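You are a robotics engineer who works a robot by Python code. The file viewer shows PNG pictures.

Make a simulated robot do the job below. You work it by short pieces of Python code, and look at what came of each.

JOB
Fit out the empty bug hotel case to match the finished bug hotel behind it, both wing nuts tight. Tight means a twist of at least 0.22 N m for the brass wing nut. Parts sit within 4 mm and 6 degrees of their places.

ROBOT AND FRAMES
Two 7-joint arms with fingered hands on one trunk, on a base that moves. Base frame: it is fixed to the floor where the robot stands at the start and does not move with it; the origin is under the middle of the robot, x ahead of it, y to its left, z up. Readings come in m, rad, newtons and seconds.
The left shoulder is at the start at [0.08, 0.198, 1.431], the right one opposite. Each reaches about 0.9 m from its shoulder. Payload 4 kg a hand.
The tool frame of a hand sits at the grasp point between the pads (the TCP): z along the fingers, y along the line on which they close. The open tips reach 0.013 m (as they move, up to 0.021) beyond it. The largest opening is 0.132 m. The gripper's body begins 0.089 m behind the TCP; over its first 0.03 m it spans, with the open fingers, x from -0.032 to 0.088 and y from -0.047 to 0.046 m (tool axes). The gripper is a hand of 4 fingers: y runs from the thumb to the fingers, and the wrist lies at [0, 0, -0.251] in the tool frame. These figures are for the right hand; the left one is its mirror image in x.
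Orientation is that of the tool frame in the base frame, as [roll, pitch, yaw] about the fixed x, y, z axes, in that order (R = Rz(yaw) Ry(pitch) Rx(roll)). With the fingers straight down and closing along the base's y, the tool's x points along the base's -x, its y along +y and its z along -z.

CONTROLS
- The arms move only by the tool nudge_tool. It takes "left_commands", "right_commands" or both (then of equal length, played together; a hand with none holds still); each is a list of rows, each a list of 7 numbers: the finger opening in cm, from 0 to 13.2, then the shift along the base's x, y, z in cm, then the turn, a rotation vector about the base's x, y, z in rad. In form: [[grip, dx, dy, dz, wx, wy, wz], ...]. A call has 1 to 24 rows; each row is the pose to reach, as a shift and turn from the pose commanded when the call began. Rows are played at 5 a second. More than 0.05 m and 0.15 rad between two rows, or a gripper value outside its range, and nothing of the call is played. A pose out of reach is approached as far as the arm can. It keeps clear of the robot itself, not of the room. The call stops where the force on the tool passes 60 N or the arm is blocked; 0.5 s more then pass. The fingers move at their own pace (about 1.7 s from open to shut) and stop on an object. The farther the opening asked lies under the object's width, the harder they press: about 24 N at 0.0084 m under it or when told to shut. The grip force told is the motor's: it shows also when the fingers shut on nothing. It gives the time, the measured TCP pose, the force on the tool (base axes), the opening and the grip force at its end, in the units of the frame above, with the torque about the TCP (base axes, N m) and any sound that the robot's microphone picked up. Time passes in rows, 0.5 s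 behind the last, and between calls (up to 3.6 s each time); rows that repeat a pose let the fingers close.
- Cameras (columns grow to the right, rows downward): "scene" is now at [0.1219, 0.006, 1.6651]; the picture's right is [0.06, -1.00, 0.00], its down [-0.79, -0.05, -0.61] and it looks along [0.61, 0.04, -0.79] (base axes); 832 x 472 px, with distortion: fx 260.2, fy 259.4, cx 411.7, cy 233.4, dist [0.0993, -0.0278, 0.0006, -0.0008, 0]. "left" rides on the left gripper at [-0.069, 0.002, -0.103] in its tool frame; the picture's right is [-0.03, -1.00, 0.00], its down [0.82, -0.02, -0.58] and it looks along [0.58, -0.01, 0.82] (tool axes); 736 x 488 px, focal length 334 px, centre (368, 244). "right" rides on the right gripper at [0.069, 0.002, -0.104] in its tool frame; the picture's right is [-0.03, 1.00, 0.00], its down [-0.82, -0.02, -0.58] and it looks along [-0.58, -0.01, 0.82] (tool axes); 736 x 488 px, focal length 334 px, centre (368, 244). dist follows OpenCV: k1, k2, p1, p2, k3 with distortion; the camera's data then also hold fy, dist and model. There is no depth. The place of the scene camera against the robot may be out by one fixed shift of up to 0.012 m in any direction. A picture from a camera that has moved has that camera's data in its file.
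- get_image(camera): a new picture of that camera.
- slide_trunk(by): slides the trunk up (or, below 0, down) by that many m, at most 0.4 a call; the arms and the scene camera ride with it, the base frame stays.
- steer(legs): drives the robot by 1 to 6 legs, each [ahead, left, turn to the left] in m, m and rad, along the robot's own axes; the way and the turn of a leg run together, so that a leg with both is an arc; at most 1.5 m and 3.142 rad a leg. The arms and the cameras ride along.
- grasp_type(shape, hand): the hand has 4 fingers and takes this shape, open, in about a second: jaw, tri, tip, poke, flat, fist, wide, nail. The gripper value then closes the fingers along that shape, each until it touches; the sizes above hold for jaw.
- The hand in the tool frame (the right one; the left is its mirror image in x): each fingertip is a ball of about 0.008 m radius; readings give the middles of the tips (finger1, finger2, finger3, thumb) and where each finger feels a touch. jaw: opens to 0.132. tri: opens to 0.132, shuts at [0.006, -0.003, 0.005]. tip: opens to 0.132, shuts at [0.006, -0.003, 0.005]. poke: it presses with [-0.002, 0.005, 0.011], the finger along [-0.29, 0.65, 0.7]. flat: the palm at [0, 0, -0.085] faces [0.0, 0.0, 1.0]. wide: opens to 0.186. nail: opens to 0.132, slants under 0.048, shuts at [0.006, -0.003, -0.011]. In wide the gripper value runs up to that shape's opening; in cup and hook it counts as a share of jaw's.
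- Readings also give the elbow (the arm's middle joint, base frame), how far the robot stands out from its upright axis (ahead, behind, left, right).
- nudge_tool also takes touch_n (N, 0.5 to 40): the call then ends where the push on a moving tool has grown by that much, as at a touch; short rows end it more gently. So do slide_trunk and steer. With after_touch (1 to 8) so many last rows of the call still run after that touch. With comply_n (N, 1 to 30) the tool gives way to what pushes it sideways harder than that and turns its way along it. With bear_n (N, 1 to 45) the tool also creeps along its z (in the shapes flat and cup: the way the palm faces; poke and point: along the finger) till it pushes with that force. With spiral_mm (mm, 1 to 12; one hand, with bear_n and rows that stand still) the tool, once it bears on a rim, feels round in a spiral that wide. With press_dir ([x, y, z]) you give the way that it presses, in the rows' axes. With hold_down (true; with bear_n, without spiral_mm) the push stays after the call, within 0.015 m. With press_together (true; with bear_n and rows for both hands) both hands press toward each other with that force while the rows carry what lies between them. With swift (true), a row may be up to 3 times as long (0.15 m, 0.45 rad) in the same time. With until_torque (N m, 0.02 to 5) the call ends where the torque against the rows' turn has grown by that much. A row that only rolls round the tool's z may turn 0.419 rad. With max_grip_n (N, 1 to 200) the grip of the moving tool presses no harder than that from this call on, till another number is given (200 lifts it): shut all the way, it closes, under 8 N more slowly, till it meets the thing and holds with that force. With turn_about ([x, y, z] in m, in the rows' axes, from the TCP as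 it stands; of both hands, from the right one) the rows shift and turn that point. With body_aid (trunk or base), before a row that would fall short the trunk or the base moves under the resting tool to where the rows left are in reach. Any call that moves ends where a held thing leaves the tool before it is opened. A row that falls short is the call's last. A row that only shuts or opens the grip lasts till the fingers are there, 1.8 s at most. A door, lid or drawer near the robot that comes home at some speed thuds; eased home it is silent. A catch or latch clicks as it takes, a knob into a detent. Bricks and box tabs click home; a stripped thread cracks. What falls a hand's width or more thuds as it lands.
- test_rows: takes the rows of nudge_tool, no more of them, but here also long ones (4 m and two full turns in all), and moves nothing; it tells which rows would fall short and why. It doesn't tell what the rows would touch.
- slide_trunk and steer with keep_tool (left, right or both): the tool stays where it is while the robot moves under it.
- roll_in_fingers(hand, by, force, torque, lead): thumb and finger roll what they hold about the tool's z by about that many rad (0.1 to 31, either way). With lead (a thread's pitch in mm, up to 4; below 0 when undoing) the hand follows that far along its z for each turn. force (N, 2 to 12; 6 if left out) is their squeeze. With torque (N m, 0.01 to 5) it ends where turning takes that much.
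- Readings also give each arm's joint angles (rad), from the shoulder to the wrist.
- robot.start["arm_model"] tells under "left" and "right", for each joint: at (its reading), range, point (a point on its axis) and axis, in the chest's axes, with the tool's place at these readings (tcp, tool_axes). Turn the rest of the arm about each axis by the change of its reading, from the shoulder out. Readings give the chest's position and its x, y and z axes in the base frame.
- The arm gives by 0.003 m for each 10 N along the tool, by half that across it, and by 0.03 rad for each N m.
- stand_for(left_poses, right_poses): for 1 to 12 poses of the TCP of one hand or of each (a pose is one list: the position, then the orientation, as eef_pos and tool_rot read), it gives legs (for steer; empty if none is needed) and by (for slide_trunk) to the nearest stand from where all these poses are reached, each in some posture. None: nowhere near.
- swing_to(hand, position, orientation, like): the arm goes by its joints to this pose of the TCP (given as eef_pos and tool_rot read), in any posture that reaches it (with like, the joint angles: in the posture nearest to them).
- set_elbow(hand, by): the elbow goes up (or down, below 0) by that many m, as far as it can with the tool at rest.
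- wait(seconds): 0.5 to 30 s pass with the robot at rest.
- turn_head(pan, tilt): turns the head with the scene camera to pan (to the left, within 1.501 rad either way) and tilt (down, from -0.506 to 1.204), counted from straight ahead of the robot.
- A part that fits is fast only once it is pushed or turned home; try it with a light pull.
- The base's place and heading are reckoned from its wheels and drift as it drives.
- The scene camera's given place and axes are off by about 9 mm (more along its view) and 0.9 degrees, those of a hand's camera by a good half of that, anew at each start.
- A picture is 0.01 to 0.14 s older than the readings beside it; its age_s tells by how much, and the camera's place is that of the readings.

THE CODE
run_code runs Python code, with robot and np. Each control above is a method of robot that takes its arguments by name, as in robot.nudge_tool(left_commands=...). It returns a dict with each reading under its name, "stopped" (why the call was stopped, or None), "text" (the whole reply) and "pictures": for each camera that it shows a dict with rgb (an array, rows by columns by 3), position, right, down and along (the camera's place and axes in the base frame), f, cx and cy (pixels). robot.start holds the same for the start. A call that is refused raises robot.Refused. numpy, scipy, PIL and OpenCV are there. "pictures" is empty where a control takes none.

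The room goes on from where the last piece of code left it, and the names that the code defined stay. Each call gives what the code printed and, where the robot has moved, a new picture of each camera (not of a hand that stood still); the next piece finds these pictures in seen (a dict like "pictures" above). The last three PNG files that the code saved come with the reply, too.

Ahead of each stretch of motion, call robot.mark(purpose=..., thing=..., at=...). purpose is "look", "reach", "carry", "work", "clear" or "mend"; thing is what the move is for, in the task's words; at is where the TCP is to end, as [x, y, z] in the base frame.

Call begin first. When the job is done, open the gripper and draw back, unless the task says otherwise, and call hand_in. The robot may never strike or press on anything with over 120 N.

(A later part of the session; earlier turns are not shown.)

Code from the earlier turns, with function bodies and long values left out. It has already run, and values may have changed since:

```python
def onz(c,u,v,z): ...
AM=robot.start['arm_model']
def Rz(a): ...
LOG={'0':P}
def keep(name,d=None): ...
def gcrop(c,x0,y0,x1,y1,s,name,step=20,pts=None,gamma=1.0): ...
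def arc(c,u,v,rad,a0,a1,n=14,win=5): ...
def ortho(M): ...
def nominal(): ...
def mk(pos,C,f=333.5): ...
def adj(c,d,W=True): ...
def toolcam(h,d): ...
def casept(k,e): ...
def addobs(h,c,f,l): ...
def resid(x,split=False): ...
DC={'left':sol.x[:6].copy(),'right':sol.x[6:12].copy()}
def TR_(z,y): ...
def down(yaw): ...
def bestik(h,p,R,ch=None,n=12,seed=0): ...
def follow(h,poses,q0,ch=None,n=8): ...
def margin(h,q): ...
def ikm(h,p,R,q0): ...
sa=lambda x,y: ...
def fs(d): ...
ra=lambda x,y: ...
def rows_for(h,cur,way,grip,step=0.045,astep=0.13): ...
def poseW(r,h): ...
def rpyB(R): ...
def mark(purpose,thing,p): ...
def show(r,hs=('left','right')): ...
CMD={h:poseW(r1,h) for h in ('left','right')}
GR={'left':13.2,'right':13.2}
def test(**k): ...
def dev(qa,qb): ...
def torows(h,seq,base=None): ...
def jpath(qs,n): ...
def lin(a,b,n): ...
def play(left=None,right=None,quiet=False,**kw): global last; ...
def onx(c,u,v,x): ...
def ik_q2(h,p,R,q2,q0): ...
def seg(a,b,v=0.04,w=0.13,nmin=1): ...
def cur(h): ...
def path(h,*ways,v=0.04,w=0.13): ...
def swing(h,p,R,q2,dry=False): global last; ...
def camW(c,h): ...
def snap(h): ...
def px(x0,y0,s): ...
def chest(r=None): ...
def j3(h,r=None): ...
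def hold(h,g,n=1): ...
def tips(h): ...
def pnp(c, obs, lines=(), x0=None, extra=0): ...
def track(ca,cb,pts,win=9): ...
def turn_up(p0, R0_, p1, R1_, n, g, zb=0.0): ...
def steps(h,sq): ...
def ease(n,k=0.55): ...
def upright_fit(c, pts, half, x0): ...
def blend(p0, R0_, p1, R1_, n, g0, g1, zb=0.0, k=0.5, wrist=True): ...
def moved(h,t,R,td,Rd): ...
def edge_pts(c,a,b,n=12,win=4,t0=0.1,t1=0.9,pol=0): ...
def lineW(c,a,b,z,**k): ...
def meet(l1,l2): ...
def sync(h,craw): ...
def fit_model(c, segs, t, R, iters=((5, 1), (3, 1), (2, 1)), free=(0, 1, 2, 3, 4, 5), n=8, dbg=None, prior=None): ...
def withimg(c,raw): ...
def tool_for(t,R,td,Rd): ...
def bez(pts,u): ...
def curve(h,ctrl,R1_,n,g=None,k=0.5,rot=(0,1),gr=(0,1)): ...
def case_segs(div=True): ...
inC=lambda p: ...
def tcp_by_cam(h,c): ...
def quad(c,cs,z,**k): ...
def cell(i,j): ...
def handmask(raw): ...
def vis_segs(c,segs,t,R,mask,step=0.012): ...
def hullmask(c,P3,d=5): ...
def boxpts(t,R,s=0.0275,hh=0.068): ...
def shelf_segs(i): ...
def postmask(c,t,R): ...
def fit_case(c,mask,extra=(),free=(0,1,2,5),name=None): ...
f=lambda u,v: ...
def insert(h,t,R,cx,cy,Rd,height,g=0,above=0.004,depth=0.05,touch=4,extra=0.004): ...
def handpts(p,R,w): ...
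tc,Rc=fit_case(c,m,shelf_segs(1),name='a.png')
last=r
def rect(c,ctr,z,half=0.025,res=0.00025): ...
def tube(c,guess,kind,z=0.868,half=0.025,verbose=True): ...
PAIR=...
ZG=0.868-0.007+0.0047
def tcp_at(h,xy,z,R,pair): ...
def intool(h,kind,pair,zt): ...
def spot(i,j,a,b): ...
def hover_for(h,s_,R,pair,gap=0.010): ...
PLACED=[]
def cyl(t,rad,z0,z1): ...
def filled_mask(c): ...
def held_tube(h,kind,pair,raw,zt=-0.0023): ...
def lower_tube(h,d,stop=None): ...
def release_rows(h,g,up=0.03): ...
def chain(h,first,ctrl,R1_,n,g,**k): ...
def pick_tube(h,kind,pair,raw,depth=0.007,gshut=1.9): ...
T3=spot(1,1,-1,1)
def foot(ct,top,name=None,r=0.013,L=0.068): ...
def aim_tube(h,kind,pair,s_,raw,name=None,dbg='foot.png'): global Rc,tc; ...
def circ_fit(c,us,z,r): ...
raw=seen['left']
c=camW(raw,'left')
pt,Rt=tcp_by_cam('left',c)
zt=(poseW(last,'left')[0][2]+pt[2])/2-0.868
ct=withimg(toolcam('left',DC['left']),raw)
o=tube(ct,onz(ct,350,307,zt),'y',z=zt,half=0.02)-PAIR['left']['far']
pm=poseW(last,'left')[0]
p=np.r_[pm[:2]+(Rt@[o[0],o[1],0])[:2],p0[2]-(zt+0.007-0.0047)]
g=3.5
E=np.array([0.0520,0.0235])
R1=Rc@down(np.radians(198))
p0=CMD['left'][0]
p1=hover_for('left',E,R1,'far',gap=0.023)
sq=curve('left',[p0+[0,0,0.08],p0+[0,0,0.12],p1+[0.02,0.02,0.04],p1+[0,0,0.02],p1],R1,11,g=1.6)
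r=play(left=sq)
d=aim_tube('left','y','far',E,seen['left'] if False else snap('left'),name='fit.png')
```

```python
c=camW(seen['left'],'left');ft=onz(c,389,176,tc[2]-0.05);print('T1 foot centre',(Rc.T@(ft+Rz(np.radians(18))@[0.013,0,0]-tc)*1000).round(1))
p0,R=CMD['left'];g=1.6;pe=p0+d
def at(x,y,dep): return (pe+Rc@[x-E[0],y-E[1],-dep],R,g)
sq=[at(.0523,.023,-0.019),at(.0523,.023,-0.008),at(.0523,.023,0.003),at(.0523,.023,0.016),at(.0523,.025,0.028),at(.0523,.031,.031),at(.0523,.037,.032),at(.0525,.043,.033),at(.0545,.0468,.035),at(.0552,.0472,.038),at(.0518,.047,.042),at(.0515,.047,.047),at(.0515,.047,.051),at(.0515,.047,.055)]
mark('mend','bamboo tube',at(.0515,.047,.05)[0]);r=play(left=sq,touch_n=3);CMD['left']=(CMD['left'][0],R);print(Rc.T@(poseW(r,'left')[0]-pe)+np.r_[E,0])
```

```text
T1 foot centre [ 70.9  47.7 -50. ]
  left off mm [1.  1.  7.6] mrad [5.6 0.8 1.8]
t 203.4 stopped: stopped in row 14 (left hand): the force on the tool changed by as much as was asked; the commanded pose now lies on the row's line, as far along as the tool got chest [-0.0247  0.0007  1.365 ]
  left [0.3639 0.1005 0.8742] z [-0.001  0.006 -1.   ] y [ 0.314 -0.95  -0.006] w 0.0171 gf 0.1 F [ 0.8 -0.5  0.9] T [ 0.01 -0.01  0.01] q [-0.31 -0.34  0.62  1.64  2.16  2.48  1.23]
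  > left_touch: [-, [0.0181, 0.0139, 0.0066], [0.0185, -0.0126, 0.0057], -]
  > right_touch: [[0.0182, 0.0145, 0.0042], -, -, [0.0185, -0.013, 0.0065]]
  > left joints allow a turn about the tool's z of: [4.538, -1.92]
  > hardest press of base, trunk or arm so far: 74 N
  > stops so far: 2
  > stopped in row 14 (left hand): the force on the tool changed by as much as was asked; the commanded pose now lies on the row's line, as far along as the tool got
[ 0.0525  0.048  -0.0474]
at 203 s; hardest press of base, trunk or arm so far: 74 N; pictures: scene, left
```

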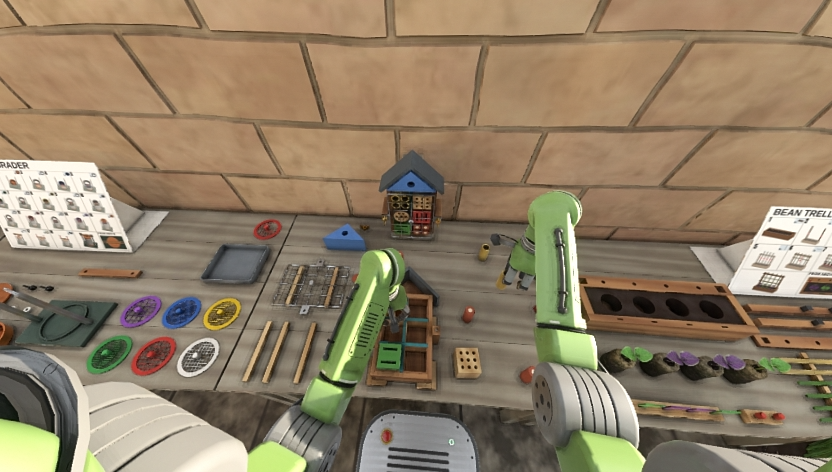

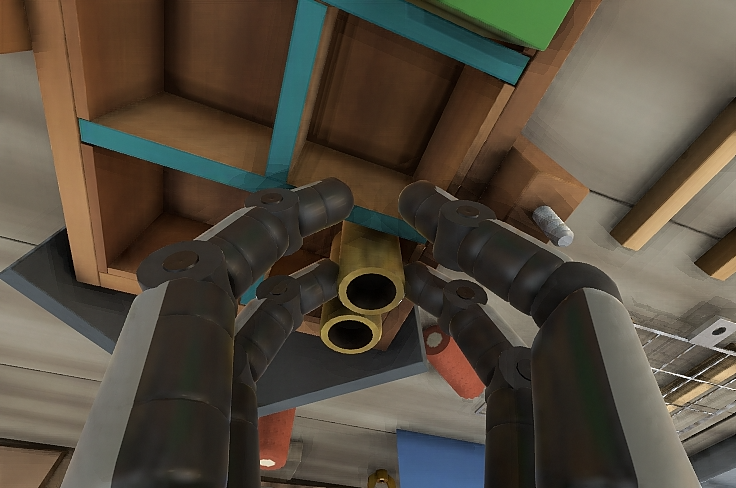

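```python
mark('clear','bamboo tube',CMD['left'][0]);r=play(left=hold('left',3.6,1));print(r['left_fingertips'],r.get('left_touch'))
```

```text
left off mm [-0.4  0.  -0.1] mrad [5.6 0.8 1.8]
t 204.5 stopped: None chest [-0.0251  0.0007  1.365 ]
  left [0.3635 0.1005 0.8741] z [-0.001  0.006 -1.   ] y [ 0.314 -0.95  -0.006] w 0.0355 gf 0.1 F [-0.1 -0.4 -0.6] T [0.02 0.01 0.04] q [-0.31 -0.34  0.62  1.64  2.16  2.48  1.23]
  > left_mean force: [0.14, 0.05, -0.36]
  > left_touch: [-, [0.0179, 0.0139, 0.0025], [0.0198, -0.0147, 0.0024], -]
  > right_mean force: [0.11, -0.05, -0.06]
  > right_touch: [[0.018, 0.015, 0.0047], -, -, [0.0197, -0.0134, 0.0062]]
  > left joints allow a turn about the tool's z of: [4.538, -1.92]
  > hardest press of base, trunk or arm so far: 74 N
  > stops so far: 2
[[-0.0181, 0.0265, 0.0051], [0.0169, 0.0186, 0.0025], [0.0179, -0.019, 0.0019], [-0.018, -0.0265, 0.0051]] [None, [0.0179, 0.0139, 0.0025], [0.0198, -0.0147, 0.0024], None]
at 204 s; hardest press of base, trunk or arm so far: 74 N; pictures: scene, left
```

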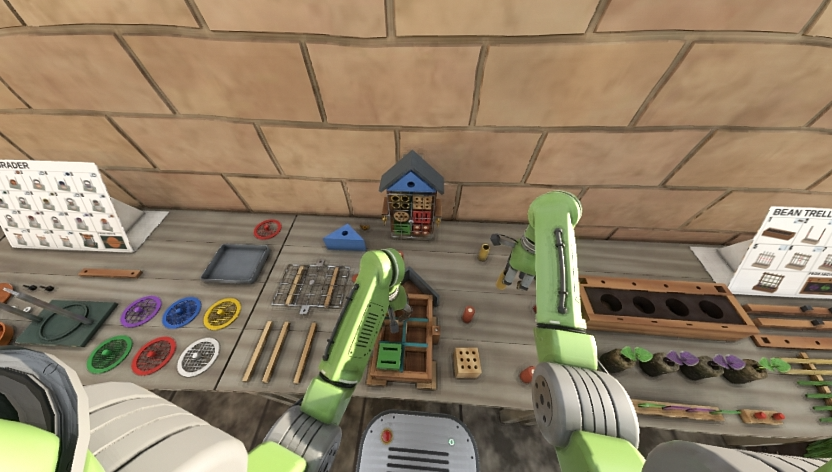

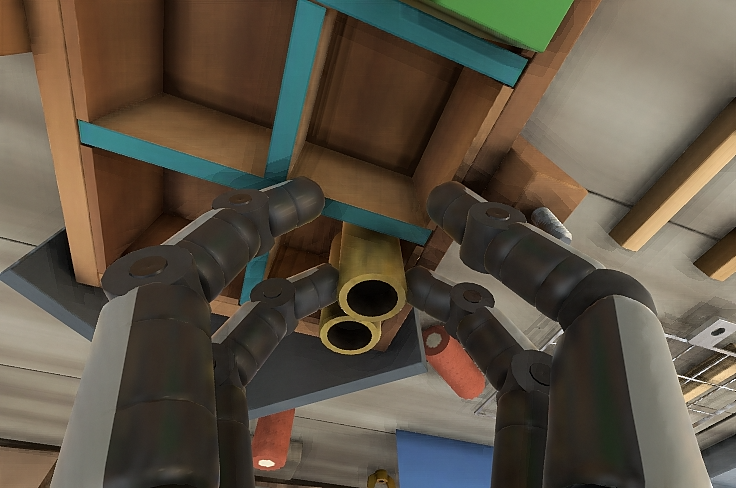

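```python
r=robot.get_image(camera='left');print(r['text'][:700])
```

```text
taken
at 204 s; hardest press of base, trunk or arm so far: 74 N; pictures: none, as the robot has not moved
```

```python
r=robot.wait(seconds=0.5);last=r;print(r['left_fingertips'],r.get('left_touch'),r['left_gripper_width'],r['clock'])
```

```text
[[-0.0181, 0.0265, 0.0051], [0.0179, 0.0197, 0.003], [0.0181, -0.0189, 0.0031], [-0.018, -0.0265, 0.0051]] [None, [0.0181, 0.0133, 0.0023], [0.0189, -0.0131, 0.002], None] 0.0353 205.0
at 205 s; hardest press of base, trunk or arm so far: 74 N; pictures: scene
```

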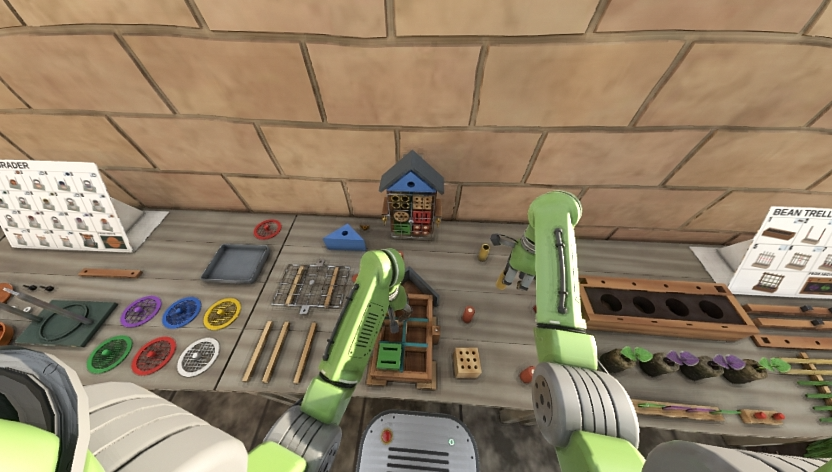

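```python
r=play(left=hold('left',4.5,1));print(r['left_fingertips'],r.get('left_touch'))
```

```text
left off mm [-0.7 -0.3 -1.5] mrad [5.9 3.  3.8]
t 206.1 stopped: None chest [-0.0252  0.0003  1.365 ]
  left [0.3632 0.1002 0.8727] z [-0.003  0.006 -1.   ] y [ 0.316 -0.949 -0.007] w 0.0434 gf 0.1 F [ 0.9 -0.5  1.7] T [0.03 0.02 0.02] q [-0.31 -0.34  0.63  1.64  2.16  2.49  1.23]
  > left_mean force: [0.51, -0.66, 0.2]
  > left_touch: [-, -, -, [-0.0154, -0.0419, -0.0047]]
  > right_mean force: [-0.36, -0.18, -0.53]
  > right_touch: [[0.0181, 0.0136, 0.0048], -, -, [0.0193, -0.0127, 0.0064]]
  > left joints allow a turn about the tool's z of: [4.538, -1.92]
  > hardest press of base, trunk or arm so far: 74 N
  > stops so far: 2
[[-0.0182, 0.0312, 0.0057], [0.0185, 0.0294, 0.0052], [0.0178, -0.0306, 0.0051], [-0.0173, -0.0297, 0.0051]] [None, None, None, [-0.0154, -0.0419, -0.0047]]
at 206 s; hardest press of base, trunk or arm so far: 74 N; pictures: scene, left
```

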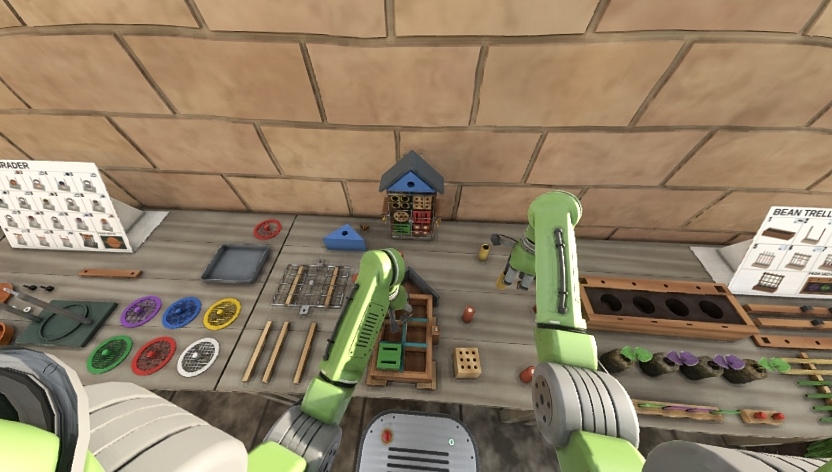

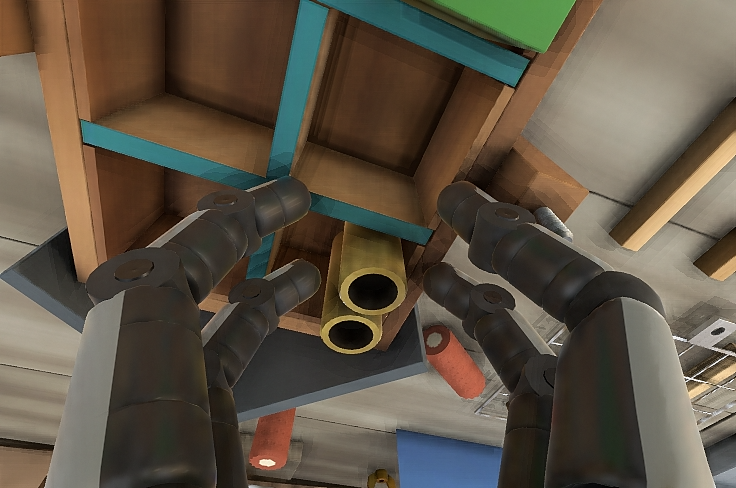

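```python
PLACED.append(T3);c=camW(seen['left'],'left')
for u in [(437,340),(472,388)]: print('stem end',onz(c,*u,.8128))
print('r1',tube(c,(0.569,0.0955),'r'))
S1,S2,S3,S4=spot(-1,-1,1,1),spot(-1,-1,1,-1),spot(-1,-1,-1,-1),spot(-1,-1,-1,1)
print(AM['left']['range'])
Ra=Rc@down(np.radians(90));ph=hover_for('left',S1,Ra,'cam',0.022);print(ph)
test(left=[(np.array([0.587,0.0955,0.895]),down(np.pi),3.5),(np.array([0.58,0.0955,0.97]),down(np.pi),3.5),(np.array([0.43,0.05,0.97]),down(np.radians(135)),3.5),(ph,Ra,2),(ph-[0,0,0.072],Ra,2)])
```

```text
stem end [0.4648 0.1872 0.8128]
stem end [0.5107 0.2431 0.8128]
  tube [0.5661 0.094  0.868 ] blob d 0.0111
r1 [0.5661 0.094  0.868 ]
[[-1.8675, 1.8675], [-1.15192, 2.16421], [-0.45379, 1.65806], [0.03491, 2.56563], [-2.86234, 2.86234], [-2.86234, 2.86234], [-3.00197, 3.00197]]
[0.2749 0.0208 0.9436]
every row is in reach
left fingertips at the last pose, as now bent (base frame): [[0.614, 0.171, 0.865], [0.627, 0.137, 0.865], [0.683, 0.154, 0.865], [0.673, 0.189, 0.865]]
--
at 206 s; hardest press of base, trunk or arm so far: 74 N; pictures: scene
```

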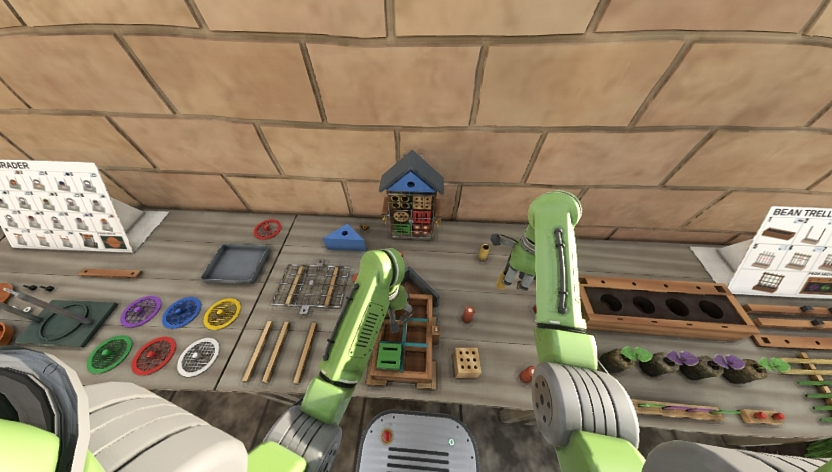

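```python
R1=down(np.pi);p1=tcp_at('left',(0.567,0.0945),ZG+0.029,R1,'cam');p0=CMD['left'][0]
first=[(p0+[0,0,0.008],CMD['left'][1],4.5),(p0+[0,0,0.025],CMD['left'][1],4.5)];p=first[-1][0]
sq=chain('left',first,[p+[0,0,0.03],p+[0.05,0,0.03],p1+[-0.03,0,0.035],p1],R1,9,3.6,gr=(0.1,0.3))
print(steps('left',sq));mark('reach','red stem',p1)
r=play(left=sq,touch_n=None) if False else play(left=sq)
```

```text
(np.float64(5.05), np.float64(0.053))
Traceback (most recent call last):
  File "code124", line 5, in <module>
    r=play(left=sq,touch_n=None) if False else play(left=sq)
                                               ~~~~^^^^^^^^^
  File "code25", line 9, in play
    r=robot.nudge_tool(**k,**kw);last=r
Refused: row 8 steps farther than a row can; nothing moved
at 206 s; hardest press of base, trunk or arm so far: 74 N; pictures: scene
```

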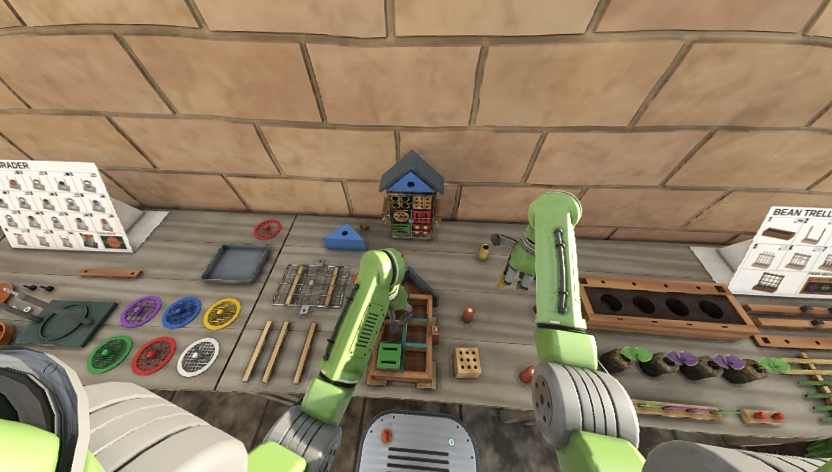

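```python
sq=chain('left',first,[p+[0,0,0.03],p+[0.05,0,0.03],p1+[-0.03,0,0.035],p1],R1,10,3.6,gr=(0.2,0.2001))
print(steps('left',sq));r=play(left=sq)
```

```text
(np.float64(4.71), np.float64(0.047))
  left off mm [-2.6 -0.7 -1.3] mrad [5.6 7.  2. ]
t 208.9 stopped: None chest [-0.0224  0.0005  1.3655]
  left [0.5824 0.0938 0.8934] z [-0.007  0.006 -1.   ] y [ 0.002 -1.    -0.006] w 0.0358 gf 0.1 F [-0.4  0.1 -0.3] T [ 0.02  0.   -0.01] q [-0.2   0.52  0.32  0.89  2.39  2.16  1.02]
  > right_touch: [[0.0179, 0.0144, 0.0042], -, -, [0.0191, -0.0124, 0.0062]]
  > left joints allow a turn about the tool's z of: [4.189, -1.92]
  > hardest press of base, trunk or arm so far: 74 N
  > stops so far: 2
at 209 s; hardest press of base, trunk or arm so far: 74 N; pictures: scene, left
```

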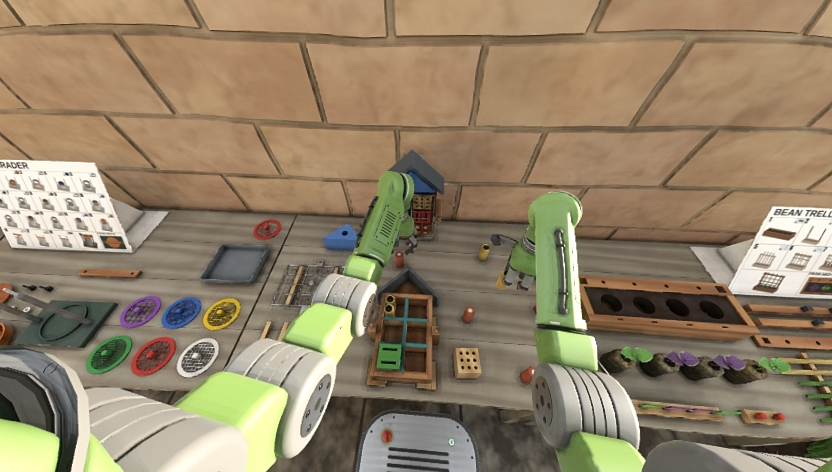

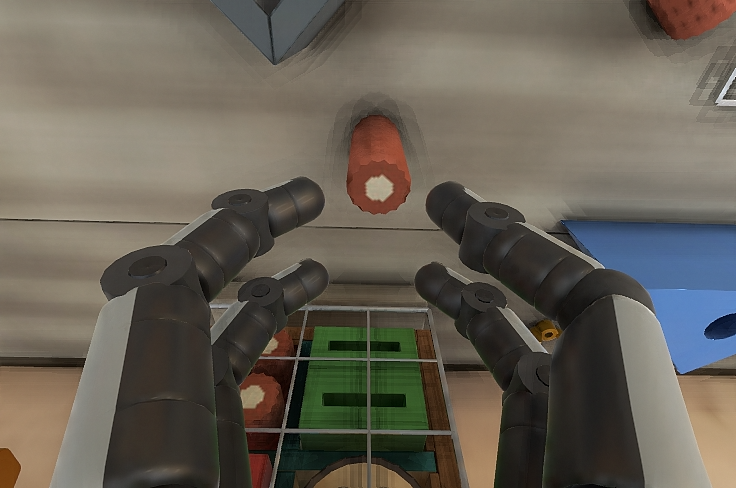

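```python
keep('r1_hover')
def pick_tube(h,kind,pair,raw,depth=0.007,gshut=1.8):
    c=camW(raw,h);pt,Rt=tcp_by_cam(h,c);zt=(poseW(last,h)[0][2]+pt[2])/2-0.868
    off=tube(withimg(toolcam(h,DC[h]),raw),PAIR[h][pair],kind,z=zt,half=0.02)-PAIR[h][pair];print('  offset',(off*1000).round(1))
    assert np.linalg.norm(off[:2])<0.009
    p0,R=CMD[h];g=GR[h];p=p0+R@[off[0],off[1],0]-[0,0,zt+depth-0.0047]
    sq=[(p+[0,0,0.017],R,g),(p+[0,0,0.006],R,g),(p,R,g)]+[(p,R,gshut)]*2
    r=play(**{h:sq},max_grip_n=10);print(r[h+'_fingertips']);return r
r=pick_tube('left','r','cam',seen['left'])
```

```text
tube [-0.0136 -0.0021  0.0255] blob d 0.0109
  offset [ 4.4 -2.1 25.5]
  left off mm [-1.7  0.2 -1.2] mrad [4.6 3.  4. ]
t 211.1 stopped: None chest [-0.0227  0.0006  1.3655]
  left [0.5877 0.0969 0.8657] z [-0.003  0.005 -1.   ] y [ 0.004 -1.    -0.005] w 0.0215 gf 10.0 F [-0.2  1.1 -0.8] T [-0.   -0.01 -0.01] q [-0.19  0.56  0.24  0.85  2.46  2.02  1.09]
  > left_mean force: [0.09, -0.17, -0.33]
  > left_touch: [[-0.0192, 0.0135, 0.005], -, -, [-0.0179, -0.0137, 0.0039]]
  > right_mean force: [-0.05, 0.32, 0.2]
  > right_touch: [[0.0181, 0.0139, 0.0047], -, -, [0.0187, -0.0132, 0.0061]]
  > left joints allow a turn about the tool's z of: [4.189, -1.92]
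  > hardest press of base, trunk or arm so far: 74 N
  > stops so far: 2
[[-0.0176, 0.0174, 0.0044], [0.0188, 0.0066, 0.0013], [0.0172, -0.007, 0.0004], [-0.0178, -0.0186, 0.0053]]
at 211 s; hardest press of base, trunk or arm so far: 74 N; pictures: scene, left
```

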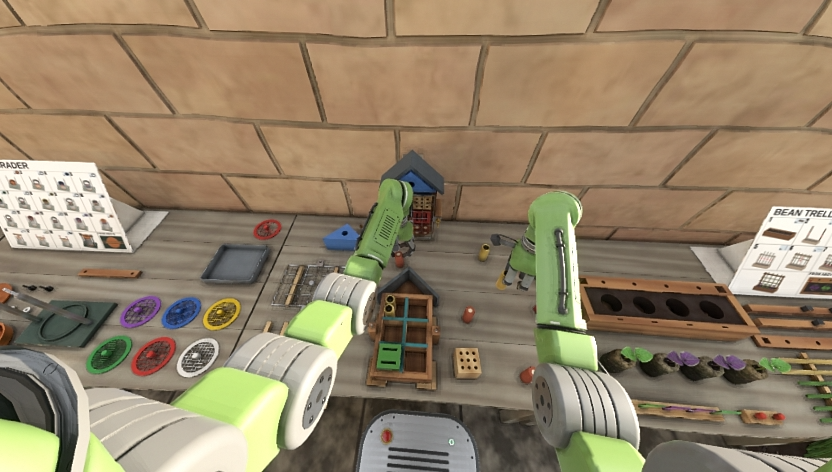

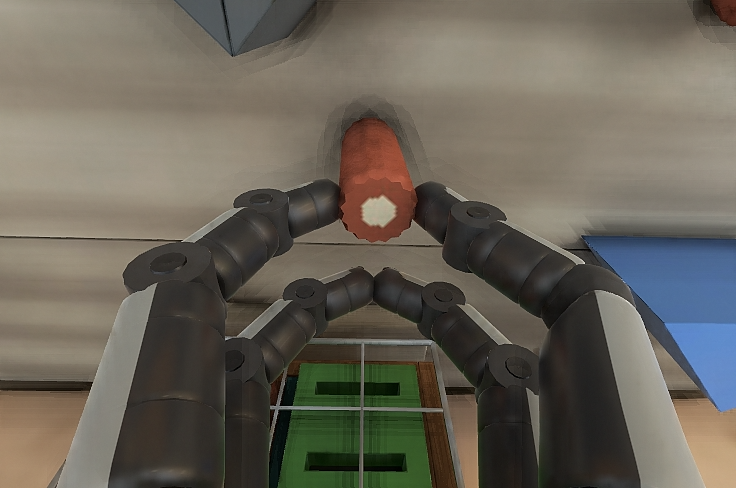

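```python
p0=CMD['left'][0];ph=hover_for('left',S1,Ra,'cam',0.012)
sq=curve('left',[p0+[-0.005,0,0.09],p0+[-0.02,0,0.125],[0.42,0.05,0.975],ph+[0.03,0,0.03],ph],Ra,18,g=1.8,rot=(0.2,0.95),k=0.4)
for s_ in sq: print((s_[0]+s_[1]@[-0.018,0,0.066]).round(3),end=' ')
print(steps('left',sq));test(left=sq)
```

```text
[0.57  0.097 0.815] [0.569 0.097 0.83 ] [0.566 0.096 0.844] [0.561 0.095 0.859] [0.552 0.094 0.873] [0.538 0.093 0.886] [0.518 0.09  0.895] [0.492 0.085 0.902] [0.461 0.078 0.905] [0.426 0.071 0.905] [0.392 0.063 0.902] [0.36  0.056 0.898] [0.334 0.05  0.893] [0.314 0.045 0.888] [0.299 0.042 0.882] [0.289 0.04  0.877] [0.281 0.039 0.872] [0.275 0.039 0.868] (np.float64(3.79), np.float64(0.162))
every row is in reach
left fingertips at the last pose, as now bent (base frame): [[0.627, 0.175, 0.928], [0.649, 0.144, 0.931], [0.661, 0.148, 0.931], [0.662, 0.186, 0.927]]
--
at 211 s; hardest press of base, trunk or arm so far: 74 N; pictures: scene
```

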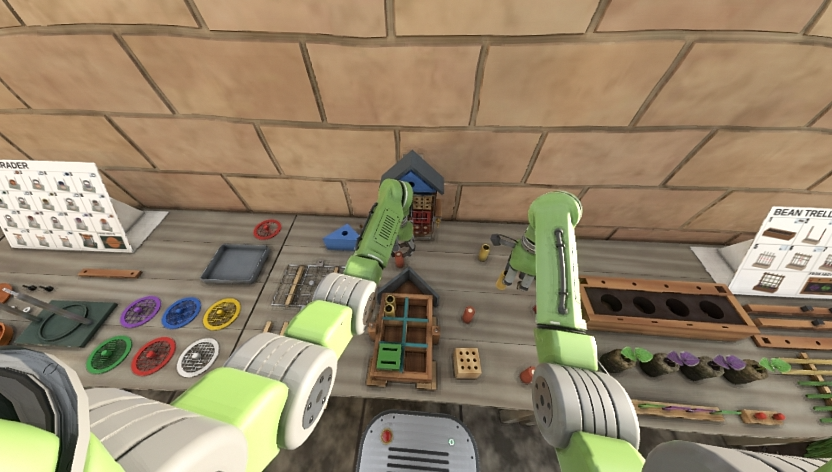

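```python
sq=curve('left',[p0+[-0.005,0,0.09],p0+[-0.02,0,0.125],[0.42,0.05,0.975],ph+[0.03,0,0.03],ph],Ra,19,g=1.8,rot=(0.18,0.98),k=0.4);print(steps('left',sq))
mark('carry','red stem',ph-[0,0,0.062]);r=play(left=sq);print(j3('left'))
d=aim_tube('left','r','cam',S1,snap('left'),name='fit.png')
```

```text
(np.float64(3.62), np.float64(0.144))
  left off mm [-2.4  1.1  0. ] mrad [-4.  -2.6  7.4]
t 215.4 stopped: None chest [-0.0256  0.001   1.3643]
  left [0.2724 0.0219 0.9336] z [ 0.003 -0.004 -1.   ] y [-1.    -0.009 -0.003] w 0.0175 gf 1.6 F [-0.2 -0.8  0.5] T [-0.02  0.02 -0.03] q [-0.68 -0.75  1.16  1.56  2.11  2.56 -0.34]
  > left_touch: [[-0.0187, 0.0133, 0.0064], -, -, [-0.0179, -0.0122, 0.006]]
  > right_touch: [[0.0188, 0.0139, 0.0057], -, -, [0.0191, -0.0131, 0.0067]]
  > left joints allow a turn about the tool's z of: [2.793, -3.491]
  > hardest press of base, trunk or arm so far: 74 N
  > stops so far: 2
[-0.0107  0.2696 -0.1222]
  tube [-0.0194  0.     -0.0023] blob d 0.0109
  foot lean mm [1.2 1.3] inliers 17
  fit: 174/180 inliers, rms 0.36, shift mm [ 1.  -0.6 -0.8] deg [0.   0.   0.12]
  case [0.3272 0.0566 0.8551] 0.2
  to go (mm) [  3.9   0.1 -10.8]  top to go [ 2.7 -1.3]
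at 215 s; hardest press of base, trunk or arm so far: 74 N; pictures: scene, left, foot.png, fit.png
```

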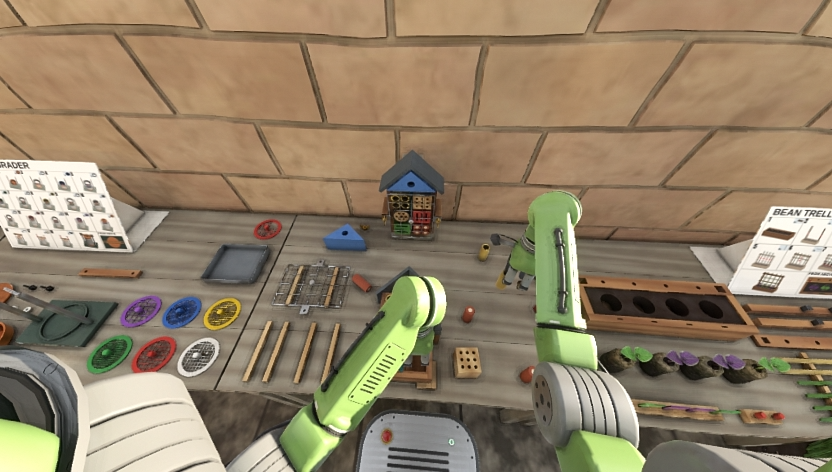

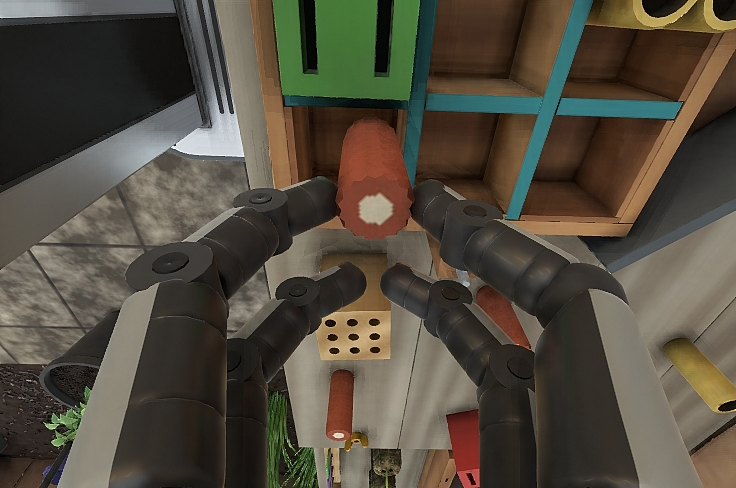

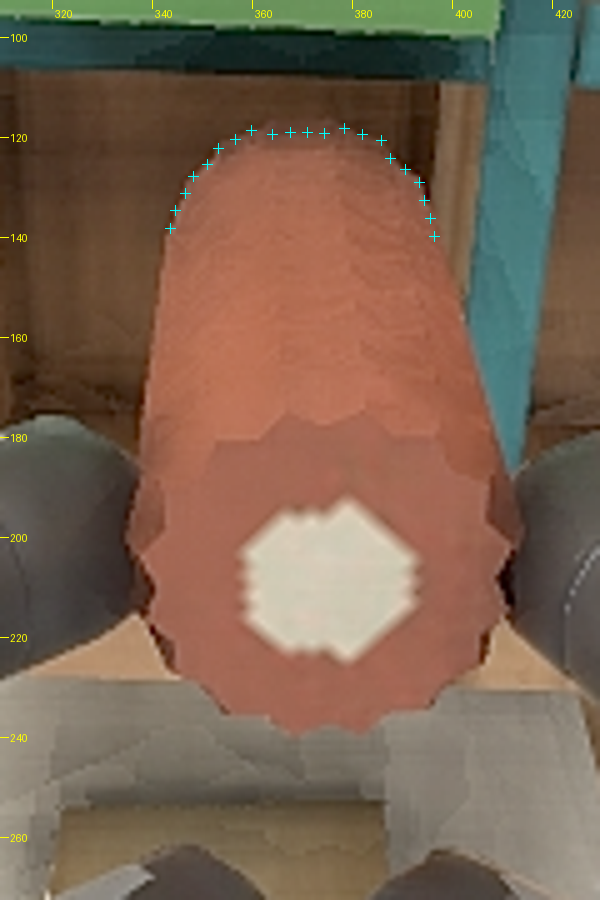

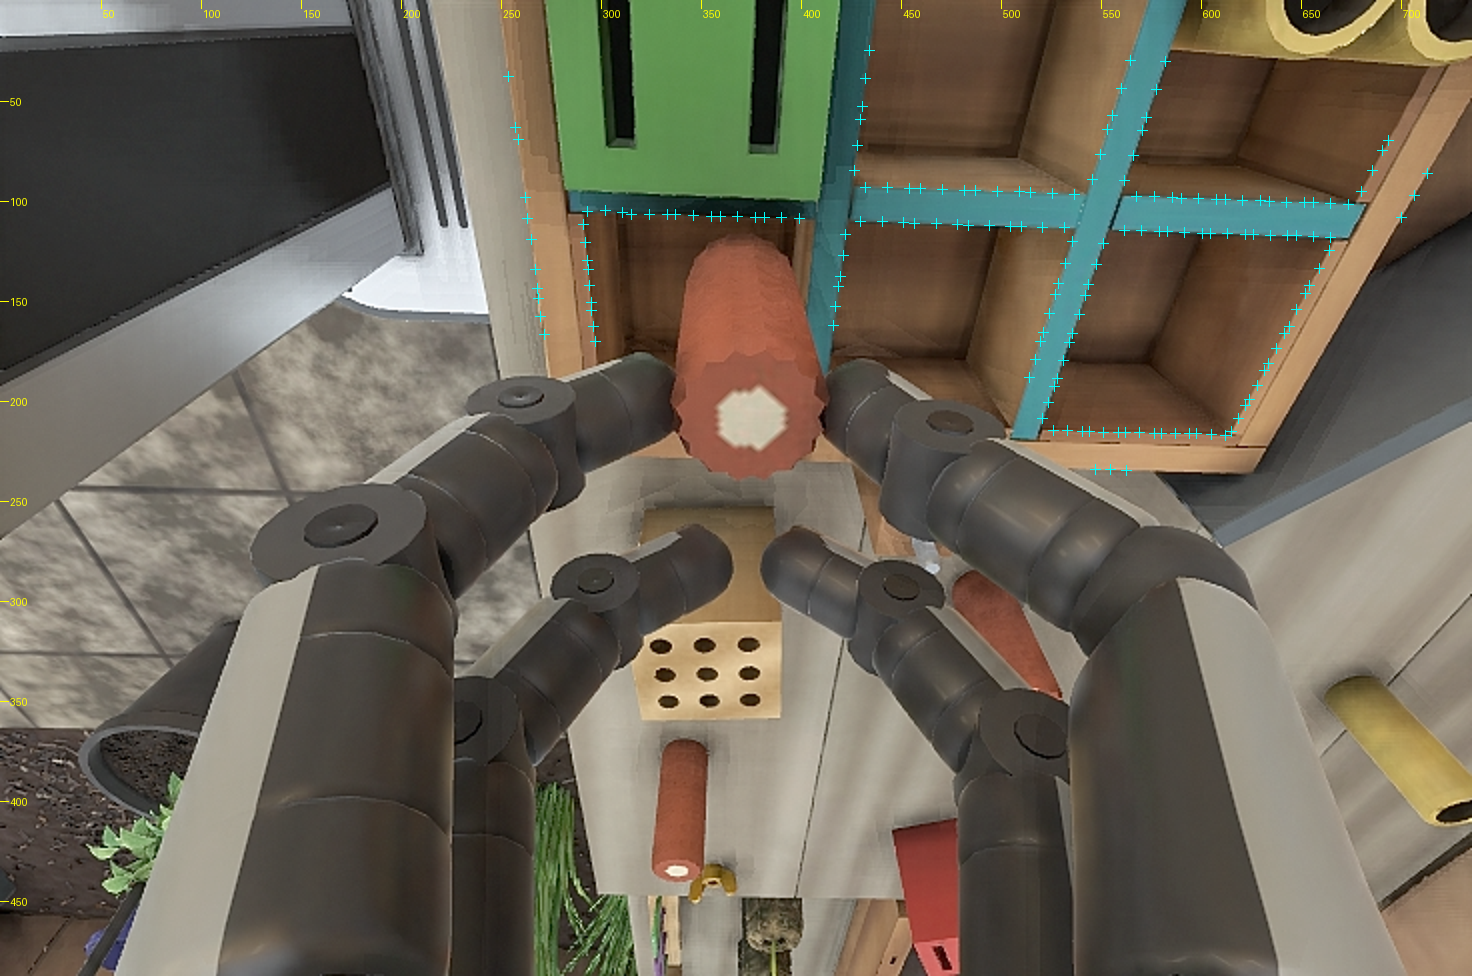

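```python
keep('S1_hover');d[:2]=[0.0027,-0.0010];lower_tube('left',d)
```

```text
left off mm [-1.1 -0.8  2.7] mrad [-4.  -2.6  5.4]
t 219.0 stopped: stopped in row 11 (left hand): the force on the tool changed by as much as was asked; the commanded pose now lies on the row's line, as far along as the tool got chest [-0.0262  0.0012  1.3606]
  left [0.2765 0.019  0.872 ] z [ 0.003 -0.004 -1.   ] y [-1.    -0.007 -0.003] w 0.0181 gf 3.8 F [ 0.4 -0.8  1.3] T [-0.05  0.04  0.01] q [-0.68 -0.65  0.94  1.55  2.29  2.32 -0.17]
  > left_touch: [[-0.0176, 0.0128, 0.006], -, -, [-0.0184, -0.0172, 0.0099]]
  > right_touch: [[0.018, 0.0142, 0.0048], -, -, [0.0186, -0.013, 0.0058]]
  > left joints allow a turn about the tool's z of: [2.967, -3.316]
  > hardest press of base, trunk or arm so far: 74 N
  > stops so far: 2
  > stopped in row 11 (left hand): the force on the tool changed by as much as was asked; the commanded pose now lies on the row's line, as far along as the tool got
  under the rim by 50.8 mm
at 219 s; hardest press of base, trunk or arm so far: 74 N; pictures: scene, left
```

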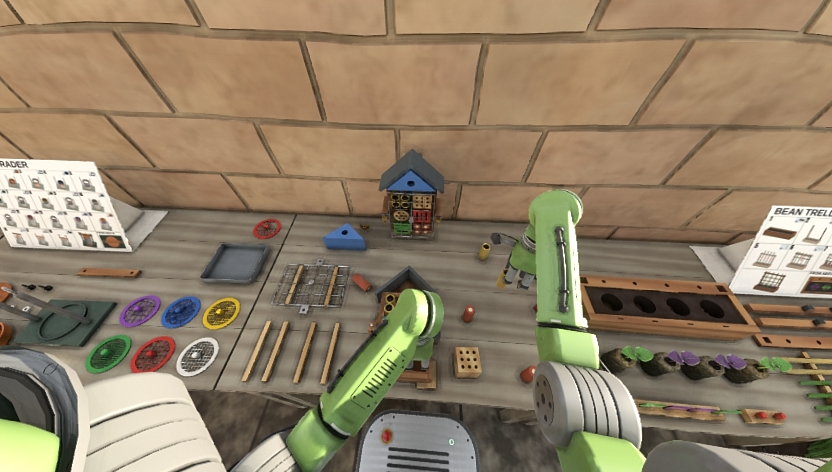

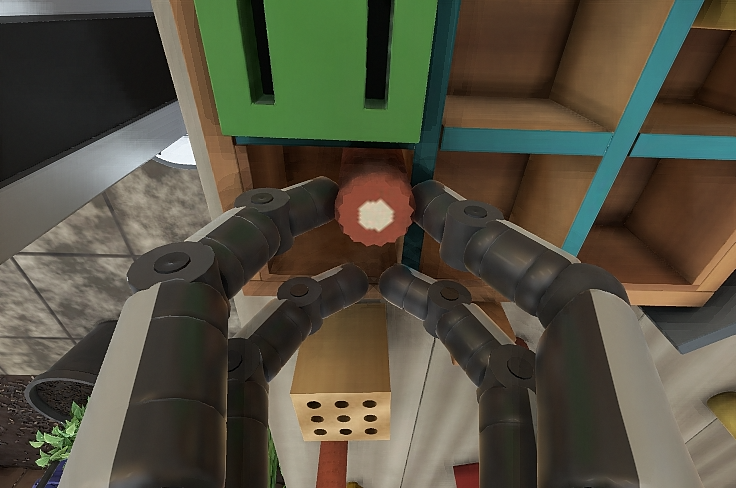

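```python
print(type(LOG['mishap_r2']),list(LOG.keys()))
c=camW(LOG['mishap_r2']['left'],'left');gcrop(c,300,0,736,340,3,'a.png',gamma=0.9)
for z in (0.812,0.82):
    print(z,[onz(c,*u,z).round(4) for u in [(511,72),(475,185),(445,270),(700,315)]])
```

```text
<class 'dict'> ['0', '1', '2', '3', '4', '5', '6', '7', '8', '9', '10', '11', '12', '13', '14', '15', '16', '17', '18', '19', '20', '21', '22', '23', 'mishap_r2', 'r1_hover', 'S1_hover']
0.812 [array([0.4008, 0.2658, 0.812 ]), array([0.461 , 0.2678, 0.812 ]), array([0.5265, 0.268 , 0.812 ]), array([0.5431, 0.4784, 0.812 ])]
0.82 [array([0.4002, 0.2625, 0.82  ]), array([0.4577, 0.2645, 0.82  ]), array([0.5203, 0.2647, 0.82  ]), array([0.5362, 0.4657, 0.82  ])]
at 219 s; hardest press of base, trunk or arm so far: 74 N; pictures: a.png
```

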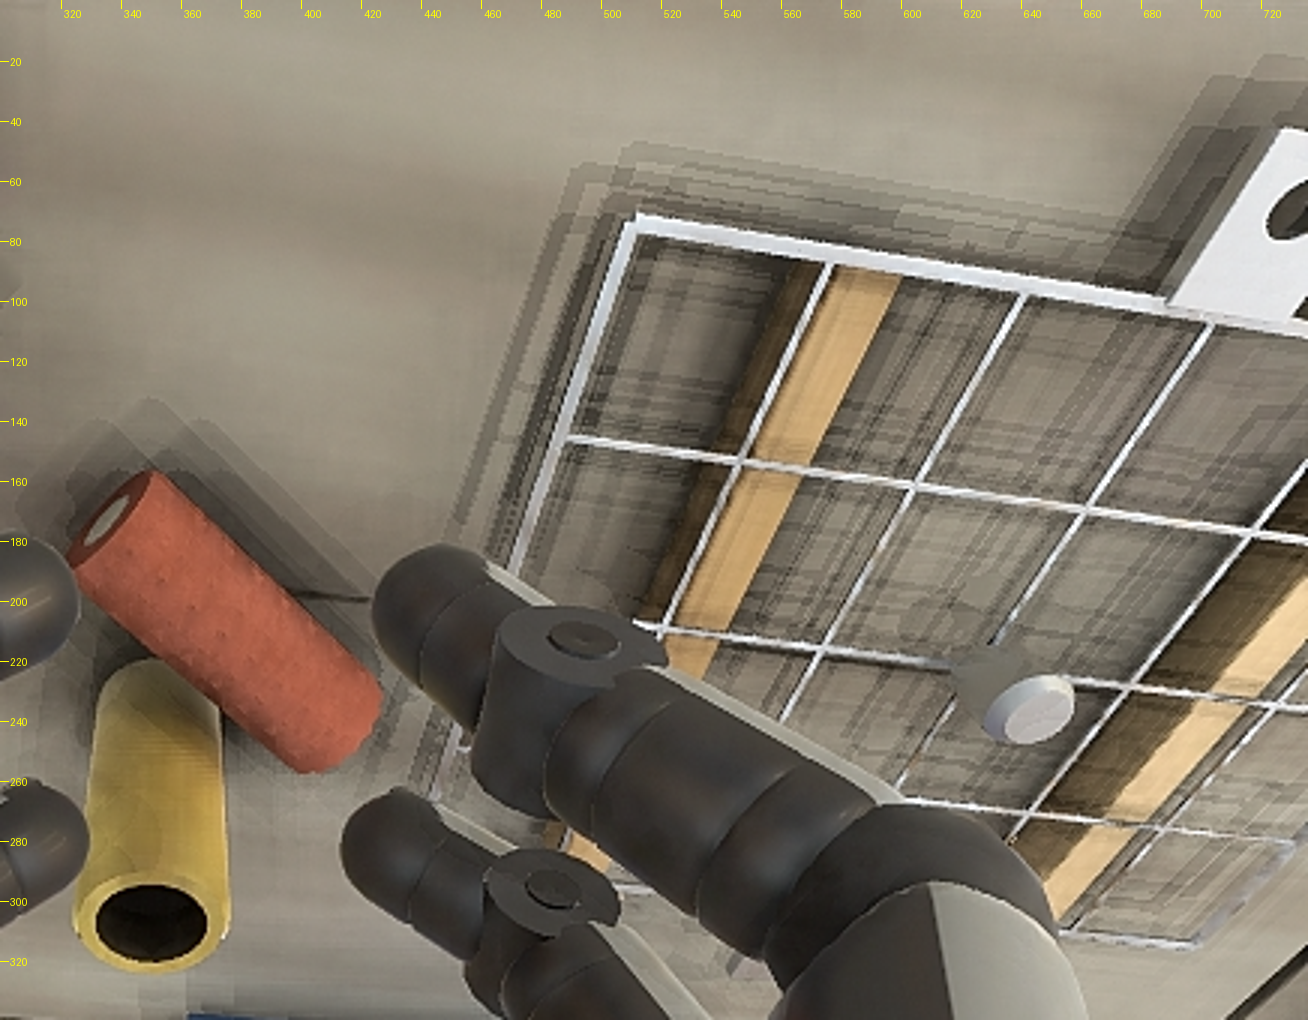

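```python
e0,e1=np.array([0.4648,0.1872,0.8128]),np.array([0.5107,0.2431,0.8128]);u0=(e1-e0)/np.linalg.norm(e1-e0);print(u0,np.linalg.norm(e1-e0))
def lean(u,th):
    z=-np.cos(th)*np.array([0,0,1.])-np.sin(th)*u;x=-np.cos(th)*u+np.sin(th)*np.array([0,0,1.]);return np.c_[x,np.cross(z,x),z]
BALL=np.array([-0.018,0,0.005])
p0,R=CMD['left']
for th in (35,42,50):
    Rp=lean(u0,np.radians(th));pp=e1-0.010*u0-Rp@BALL
    print(th,pp);test(left=[(p0+[0,0,0.04],R,3.5),(np.array([0.42,0.16,0.92]),lean(u0,0.1),3.5),(pp+[0,0,0.04],Rp,3.5),(pp,Rp,3.5)])
```

```text
[0.6346 0.7728 0.    ] 0.07232993847640136
35 [0.4968 0.2262 0.8272]
every row is in reach
left fingertips at the last pose, as now bent (base frame): [[0.791, 0.442, 0.81], [0.79, 0.412, 0.833], [0.808, 0.404, 0.833], [0.827, 0.428, 0.811]]
--
42 [0.498  0.2276 0.8286]
left hand would fall short: row 3, 4 (row 3: the arm is stretched; short by 0.005 m and 0.017 rad; the last pose is in reach with the trunk moved by -0.05 m; with body_aid the robot looks for a place from which the rows are in reach)
left fingertips at the last pose, as now bent (base frame): [[0.791, 0.441, 0.81], [0.791, 0.415, 0.837], [0.81, 0.407, 0.837], [0.827, 0.428, 0.811]]
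--
50 [0.4994 0.2294 0.8298]
left hand would fall short: row 3, 4 (row 3: the arm is stretched; short by 0.016 m and 0.105 rad; the last pose is in reach with the trunk moved by -0.15 m; with body_aid the robot looks for a place from which the rows are in reach)
left fingertips at the last pose, as now bent (base frame): [[0.791, 0.441, 0.811], [0.793, 0.418, 0.84], [0.811, 0.411, 0.84], [0.827, 0.428, 0.811]]
--
at 219 s; hardest press of base, trunk or arm so far: 74 N; pictures: scene
```

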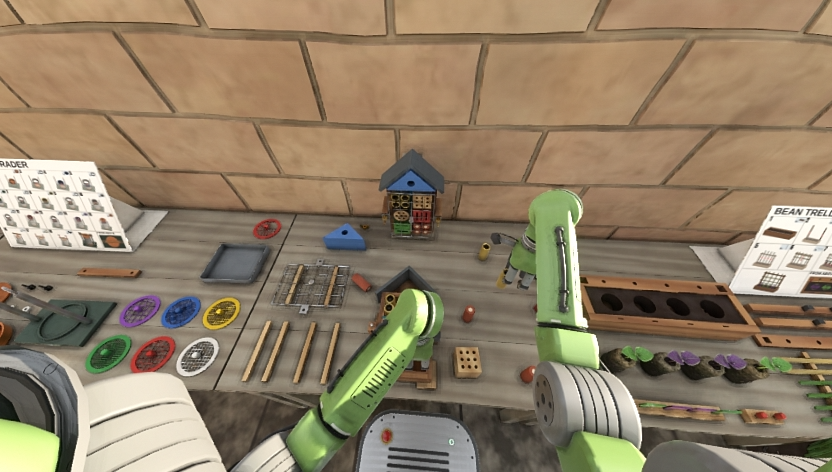

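```python
def let_go(h,g,thing,wider=0.9):
    mark('clear',thing,CMD[h][0]+[0,0,0.03]);p,R=CMD[h];r=play(**{h:hold(h,g,1)},quiet=True);t=r.get(h+'_touch');print('  touch',t,r[h+'_fingertips'])
    return r,bool(t) and sum(x is not None for x in t)>=2
r,stuck=let_go('left',3.6,'red stem');assert not stuck
PLACED.append(S1)
Rp=lean(u0,np.radians(36));pp=e1-0.010*u0-Rp@BALL;pH=pp+[0,0,0.034];p0,R=CMD['left']
first=[(p0+[0,0,0.008],R,3.6),(p0+[0,0,0.026],R,3.6)];p=first[-1][0]
sl=chain('left',first,[p+[0,0,0.035],[0.36,0.12,0.95],pH+[-0.02,-0.02,0.07],pH],Rp,14,3.6,rot=(0.05,0.95),k=0.4)
T2,T4=spot(1,1,1,-1),spot(1,1,-1,-1);Rr=Rc@down(np.radians(-90));pr=hover_for('right',T2,Rr,'cam',0.022);q0=CMD['right'][0]
sr=hold('right',GR['right'],5)+curve('right',[q0+[0,0.08,0.0],pr+[0,-0.04,0.025],pr],Rr,11)
print(steps('left',sl),steps('right',sr));test(left=sl,right=sr)
for a,b in zip(sl,sr): print(a[0].round(3),b[0].round(3))
```

```text
touch None [[-0.0175, 0.0263, 0.0052], [0.018, 0.0266, 0.005], [0.018, -0.027, 0.0053], [-0.0178, -0.0249, 0.0041]]
(np.float64(4.25), np.float64(0.103)) (np.float64(4.64), np.float64(0.048))
every row is in reach
left fingertips at the last pose, as now bent (base frame): [[0.785, 0.445, 0.845], [0.774, 0.418, 0.866], [0.823, 0.397, 0.865], [0.833, 0.425, 0.845]]
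right fingertips at the last pose, as now bent (base frame): [[0.782, 0.258, 0.937], [0.784, 0.221, 0.938], [0.761, 0.214, 0.939], [0.744, 0.247, 0.936]]
--
[0.276 0.019 0.88 ] [ 0.453 -0.227  0.966]
[0.276 0.019 0.898] [ 0.453 -0.227  0.966]
[0.277 0.02  0.904] [ 0.453 -0.227  0.966]
[0.281 0.024 0.91 ] [ 0.453 -0.227  0.966]
[0.287 0.031 0.917] [ 0.453 -0.227  0.966]
[0.299 0.044 0.923] [ 0.452 -0.215  0.966]
[0.317 0.063 0.929] [ 0.451 -0.198  0.966]
[0.342 0.088 0.932] [ 0.448 -0.172  0.966]
[0.372 0.117 0.932] [ 0.443 -0.137  0.966]
[0.403 0.145 0.928] [ 0.435 -0.093  0.965]
[0.432 0.171 0.92 ] [ 0.425 -0.047  0.963]
[0.456 0.191 0.909] [ 0.417 -0.008  0.959]
[0.473 0.206 0.897] [0.412 0.021 0.955]
[0.485 0.216 0.885] [0.409 0.04  0.95 ]
[0.492 0.222 0.873] [0.408 0.051 0.946]
[0.497 0.226 0.861] [0.407 0.057 0.943]
at 221 s; hardest press of base, trunk or arm so far: 74 N; pictures: scene, left
```

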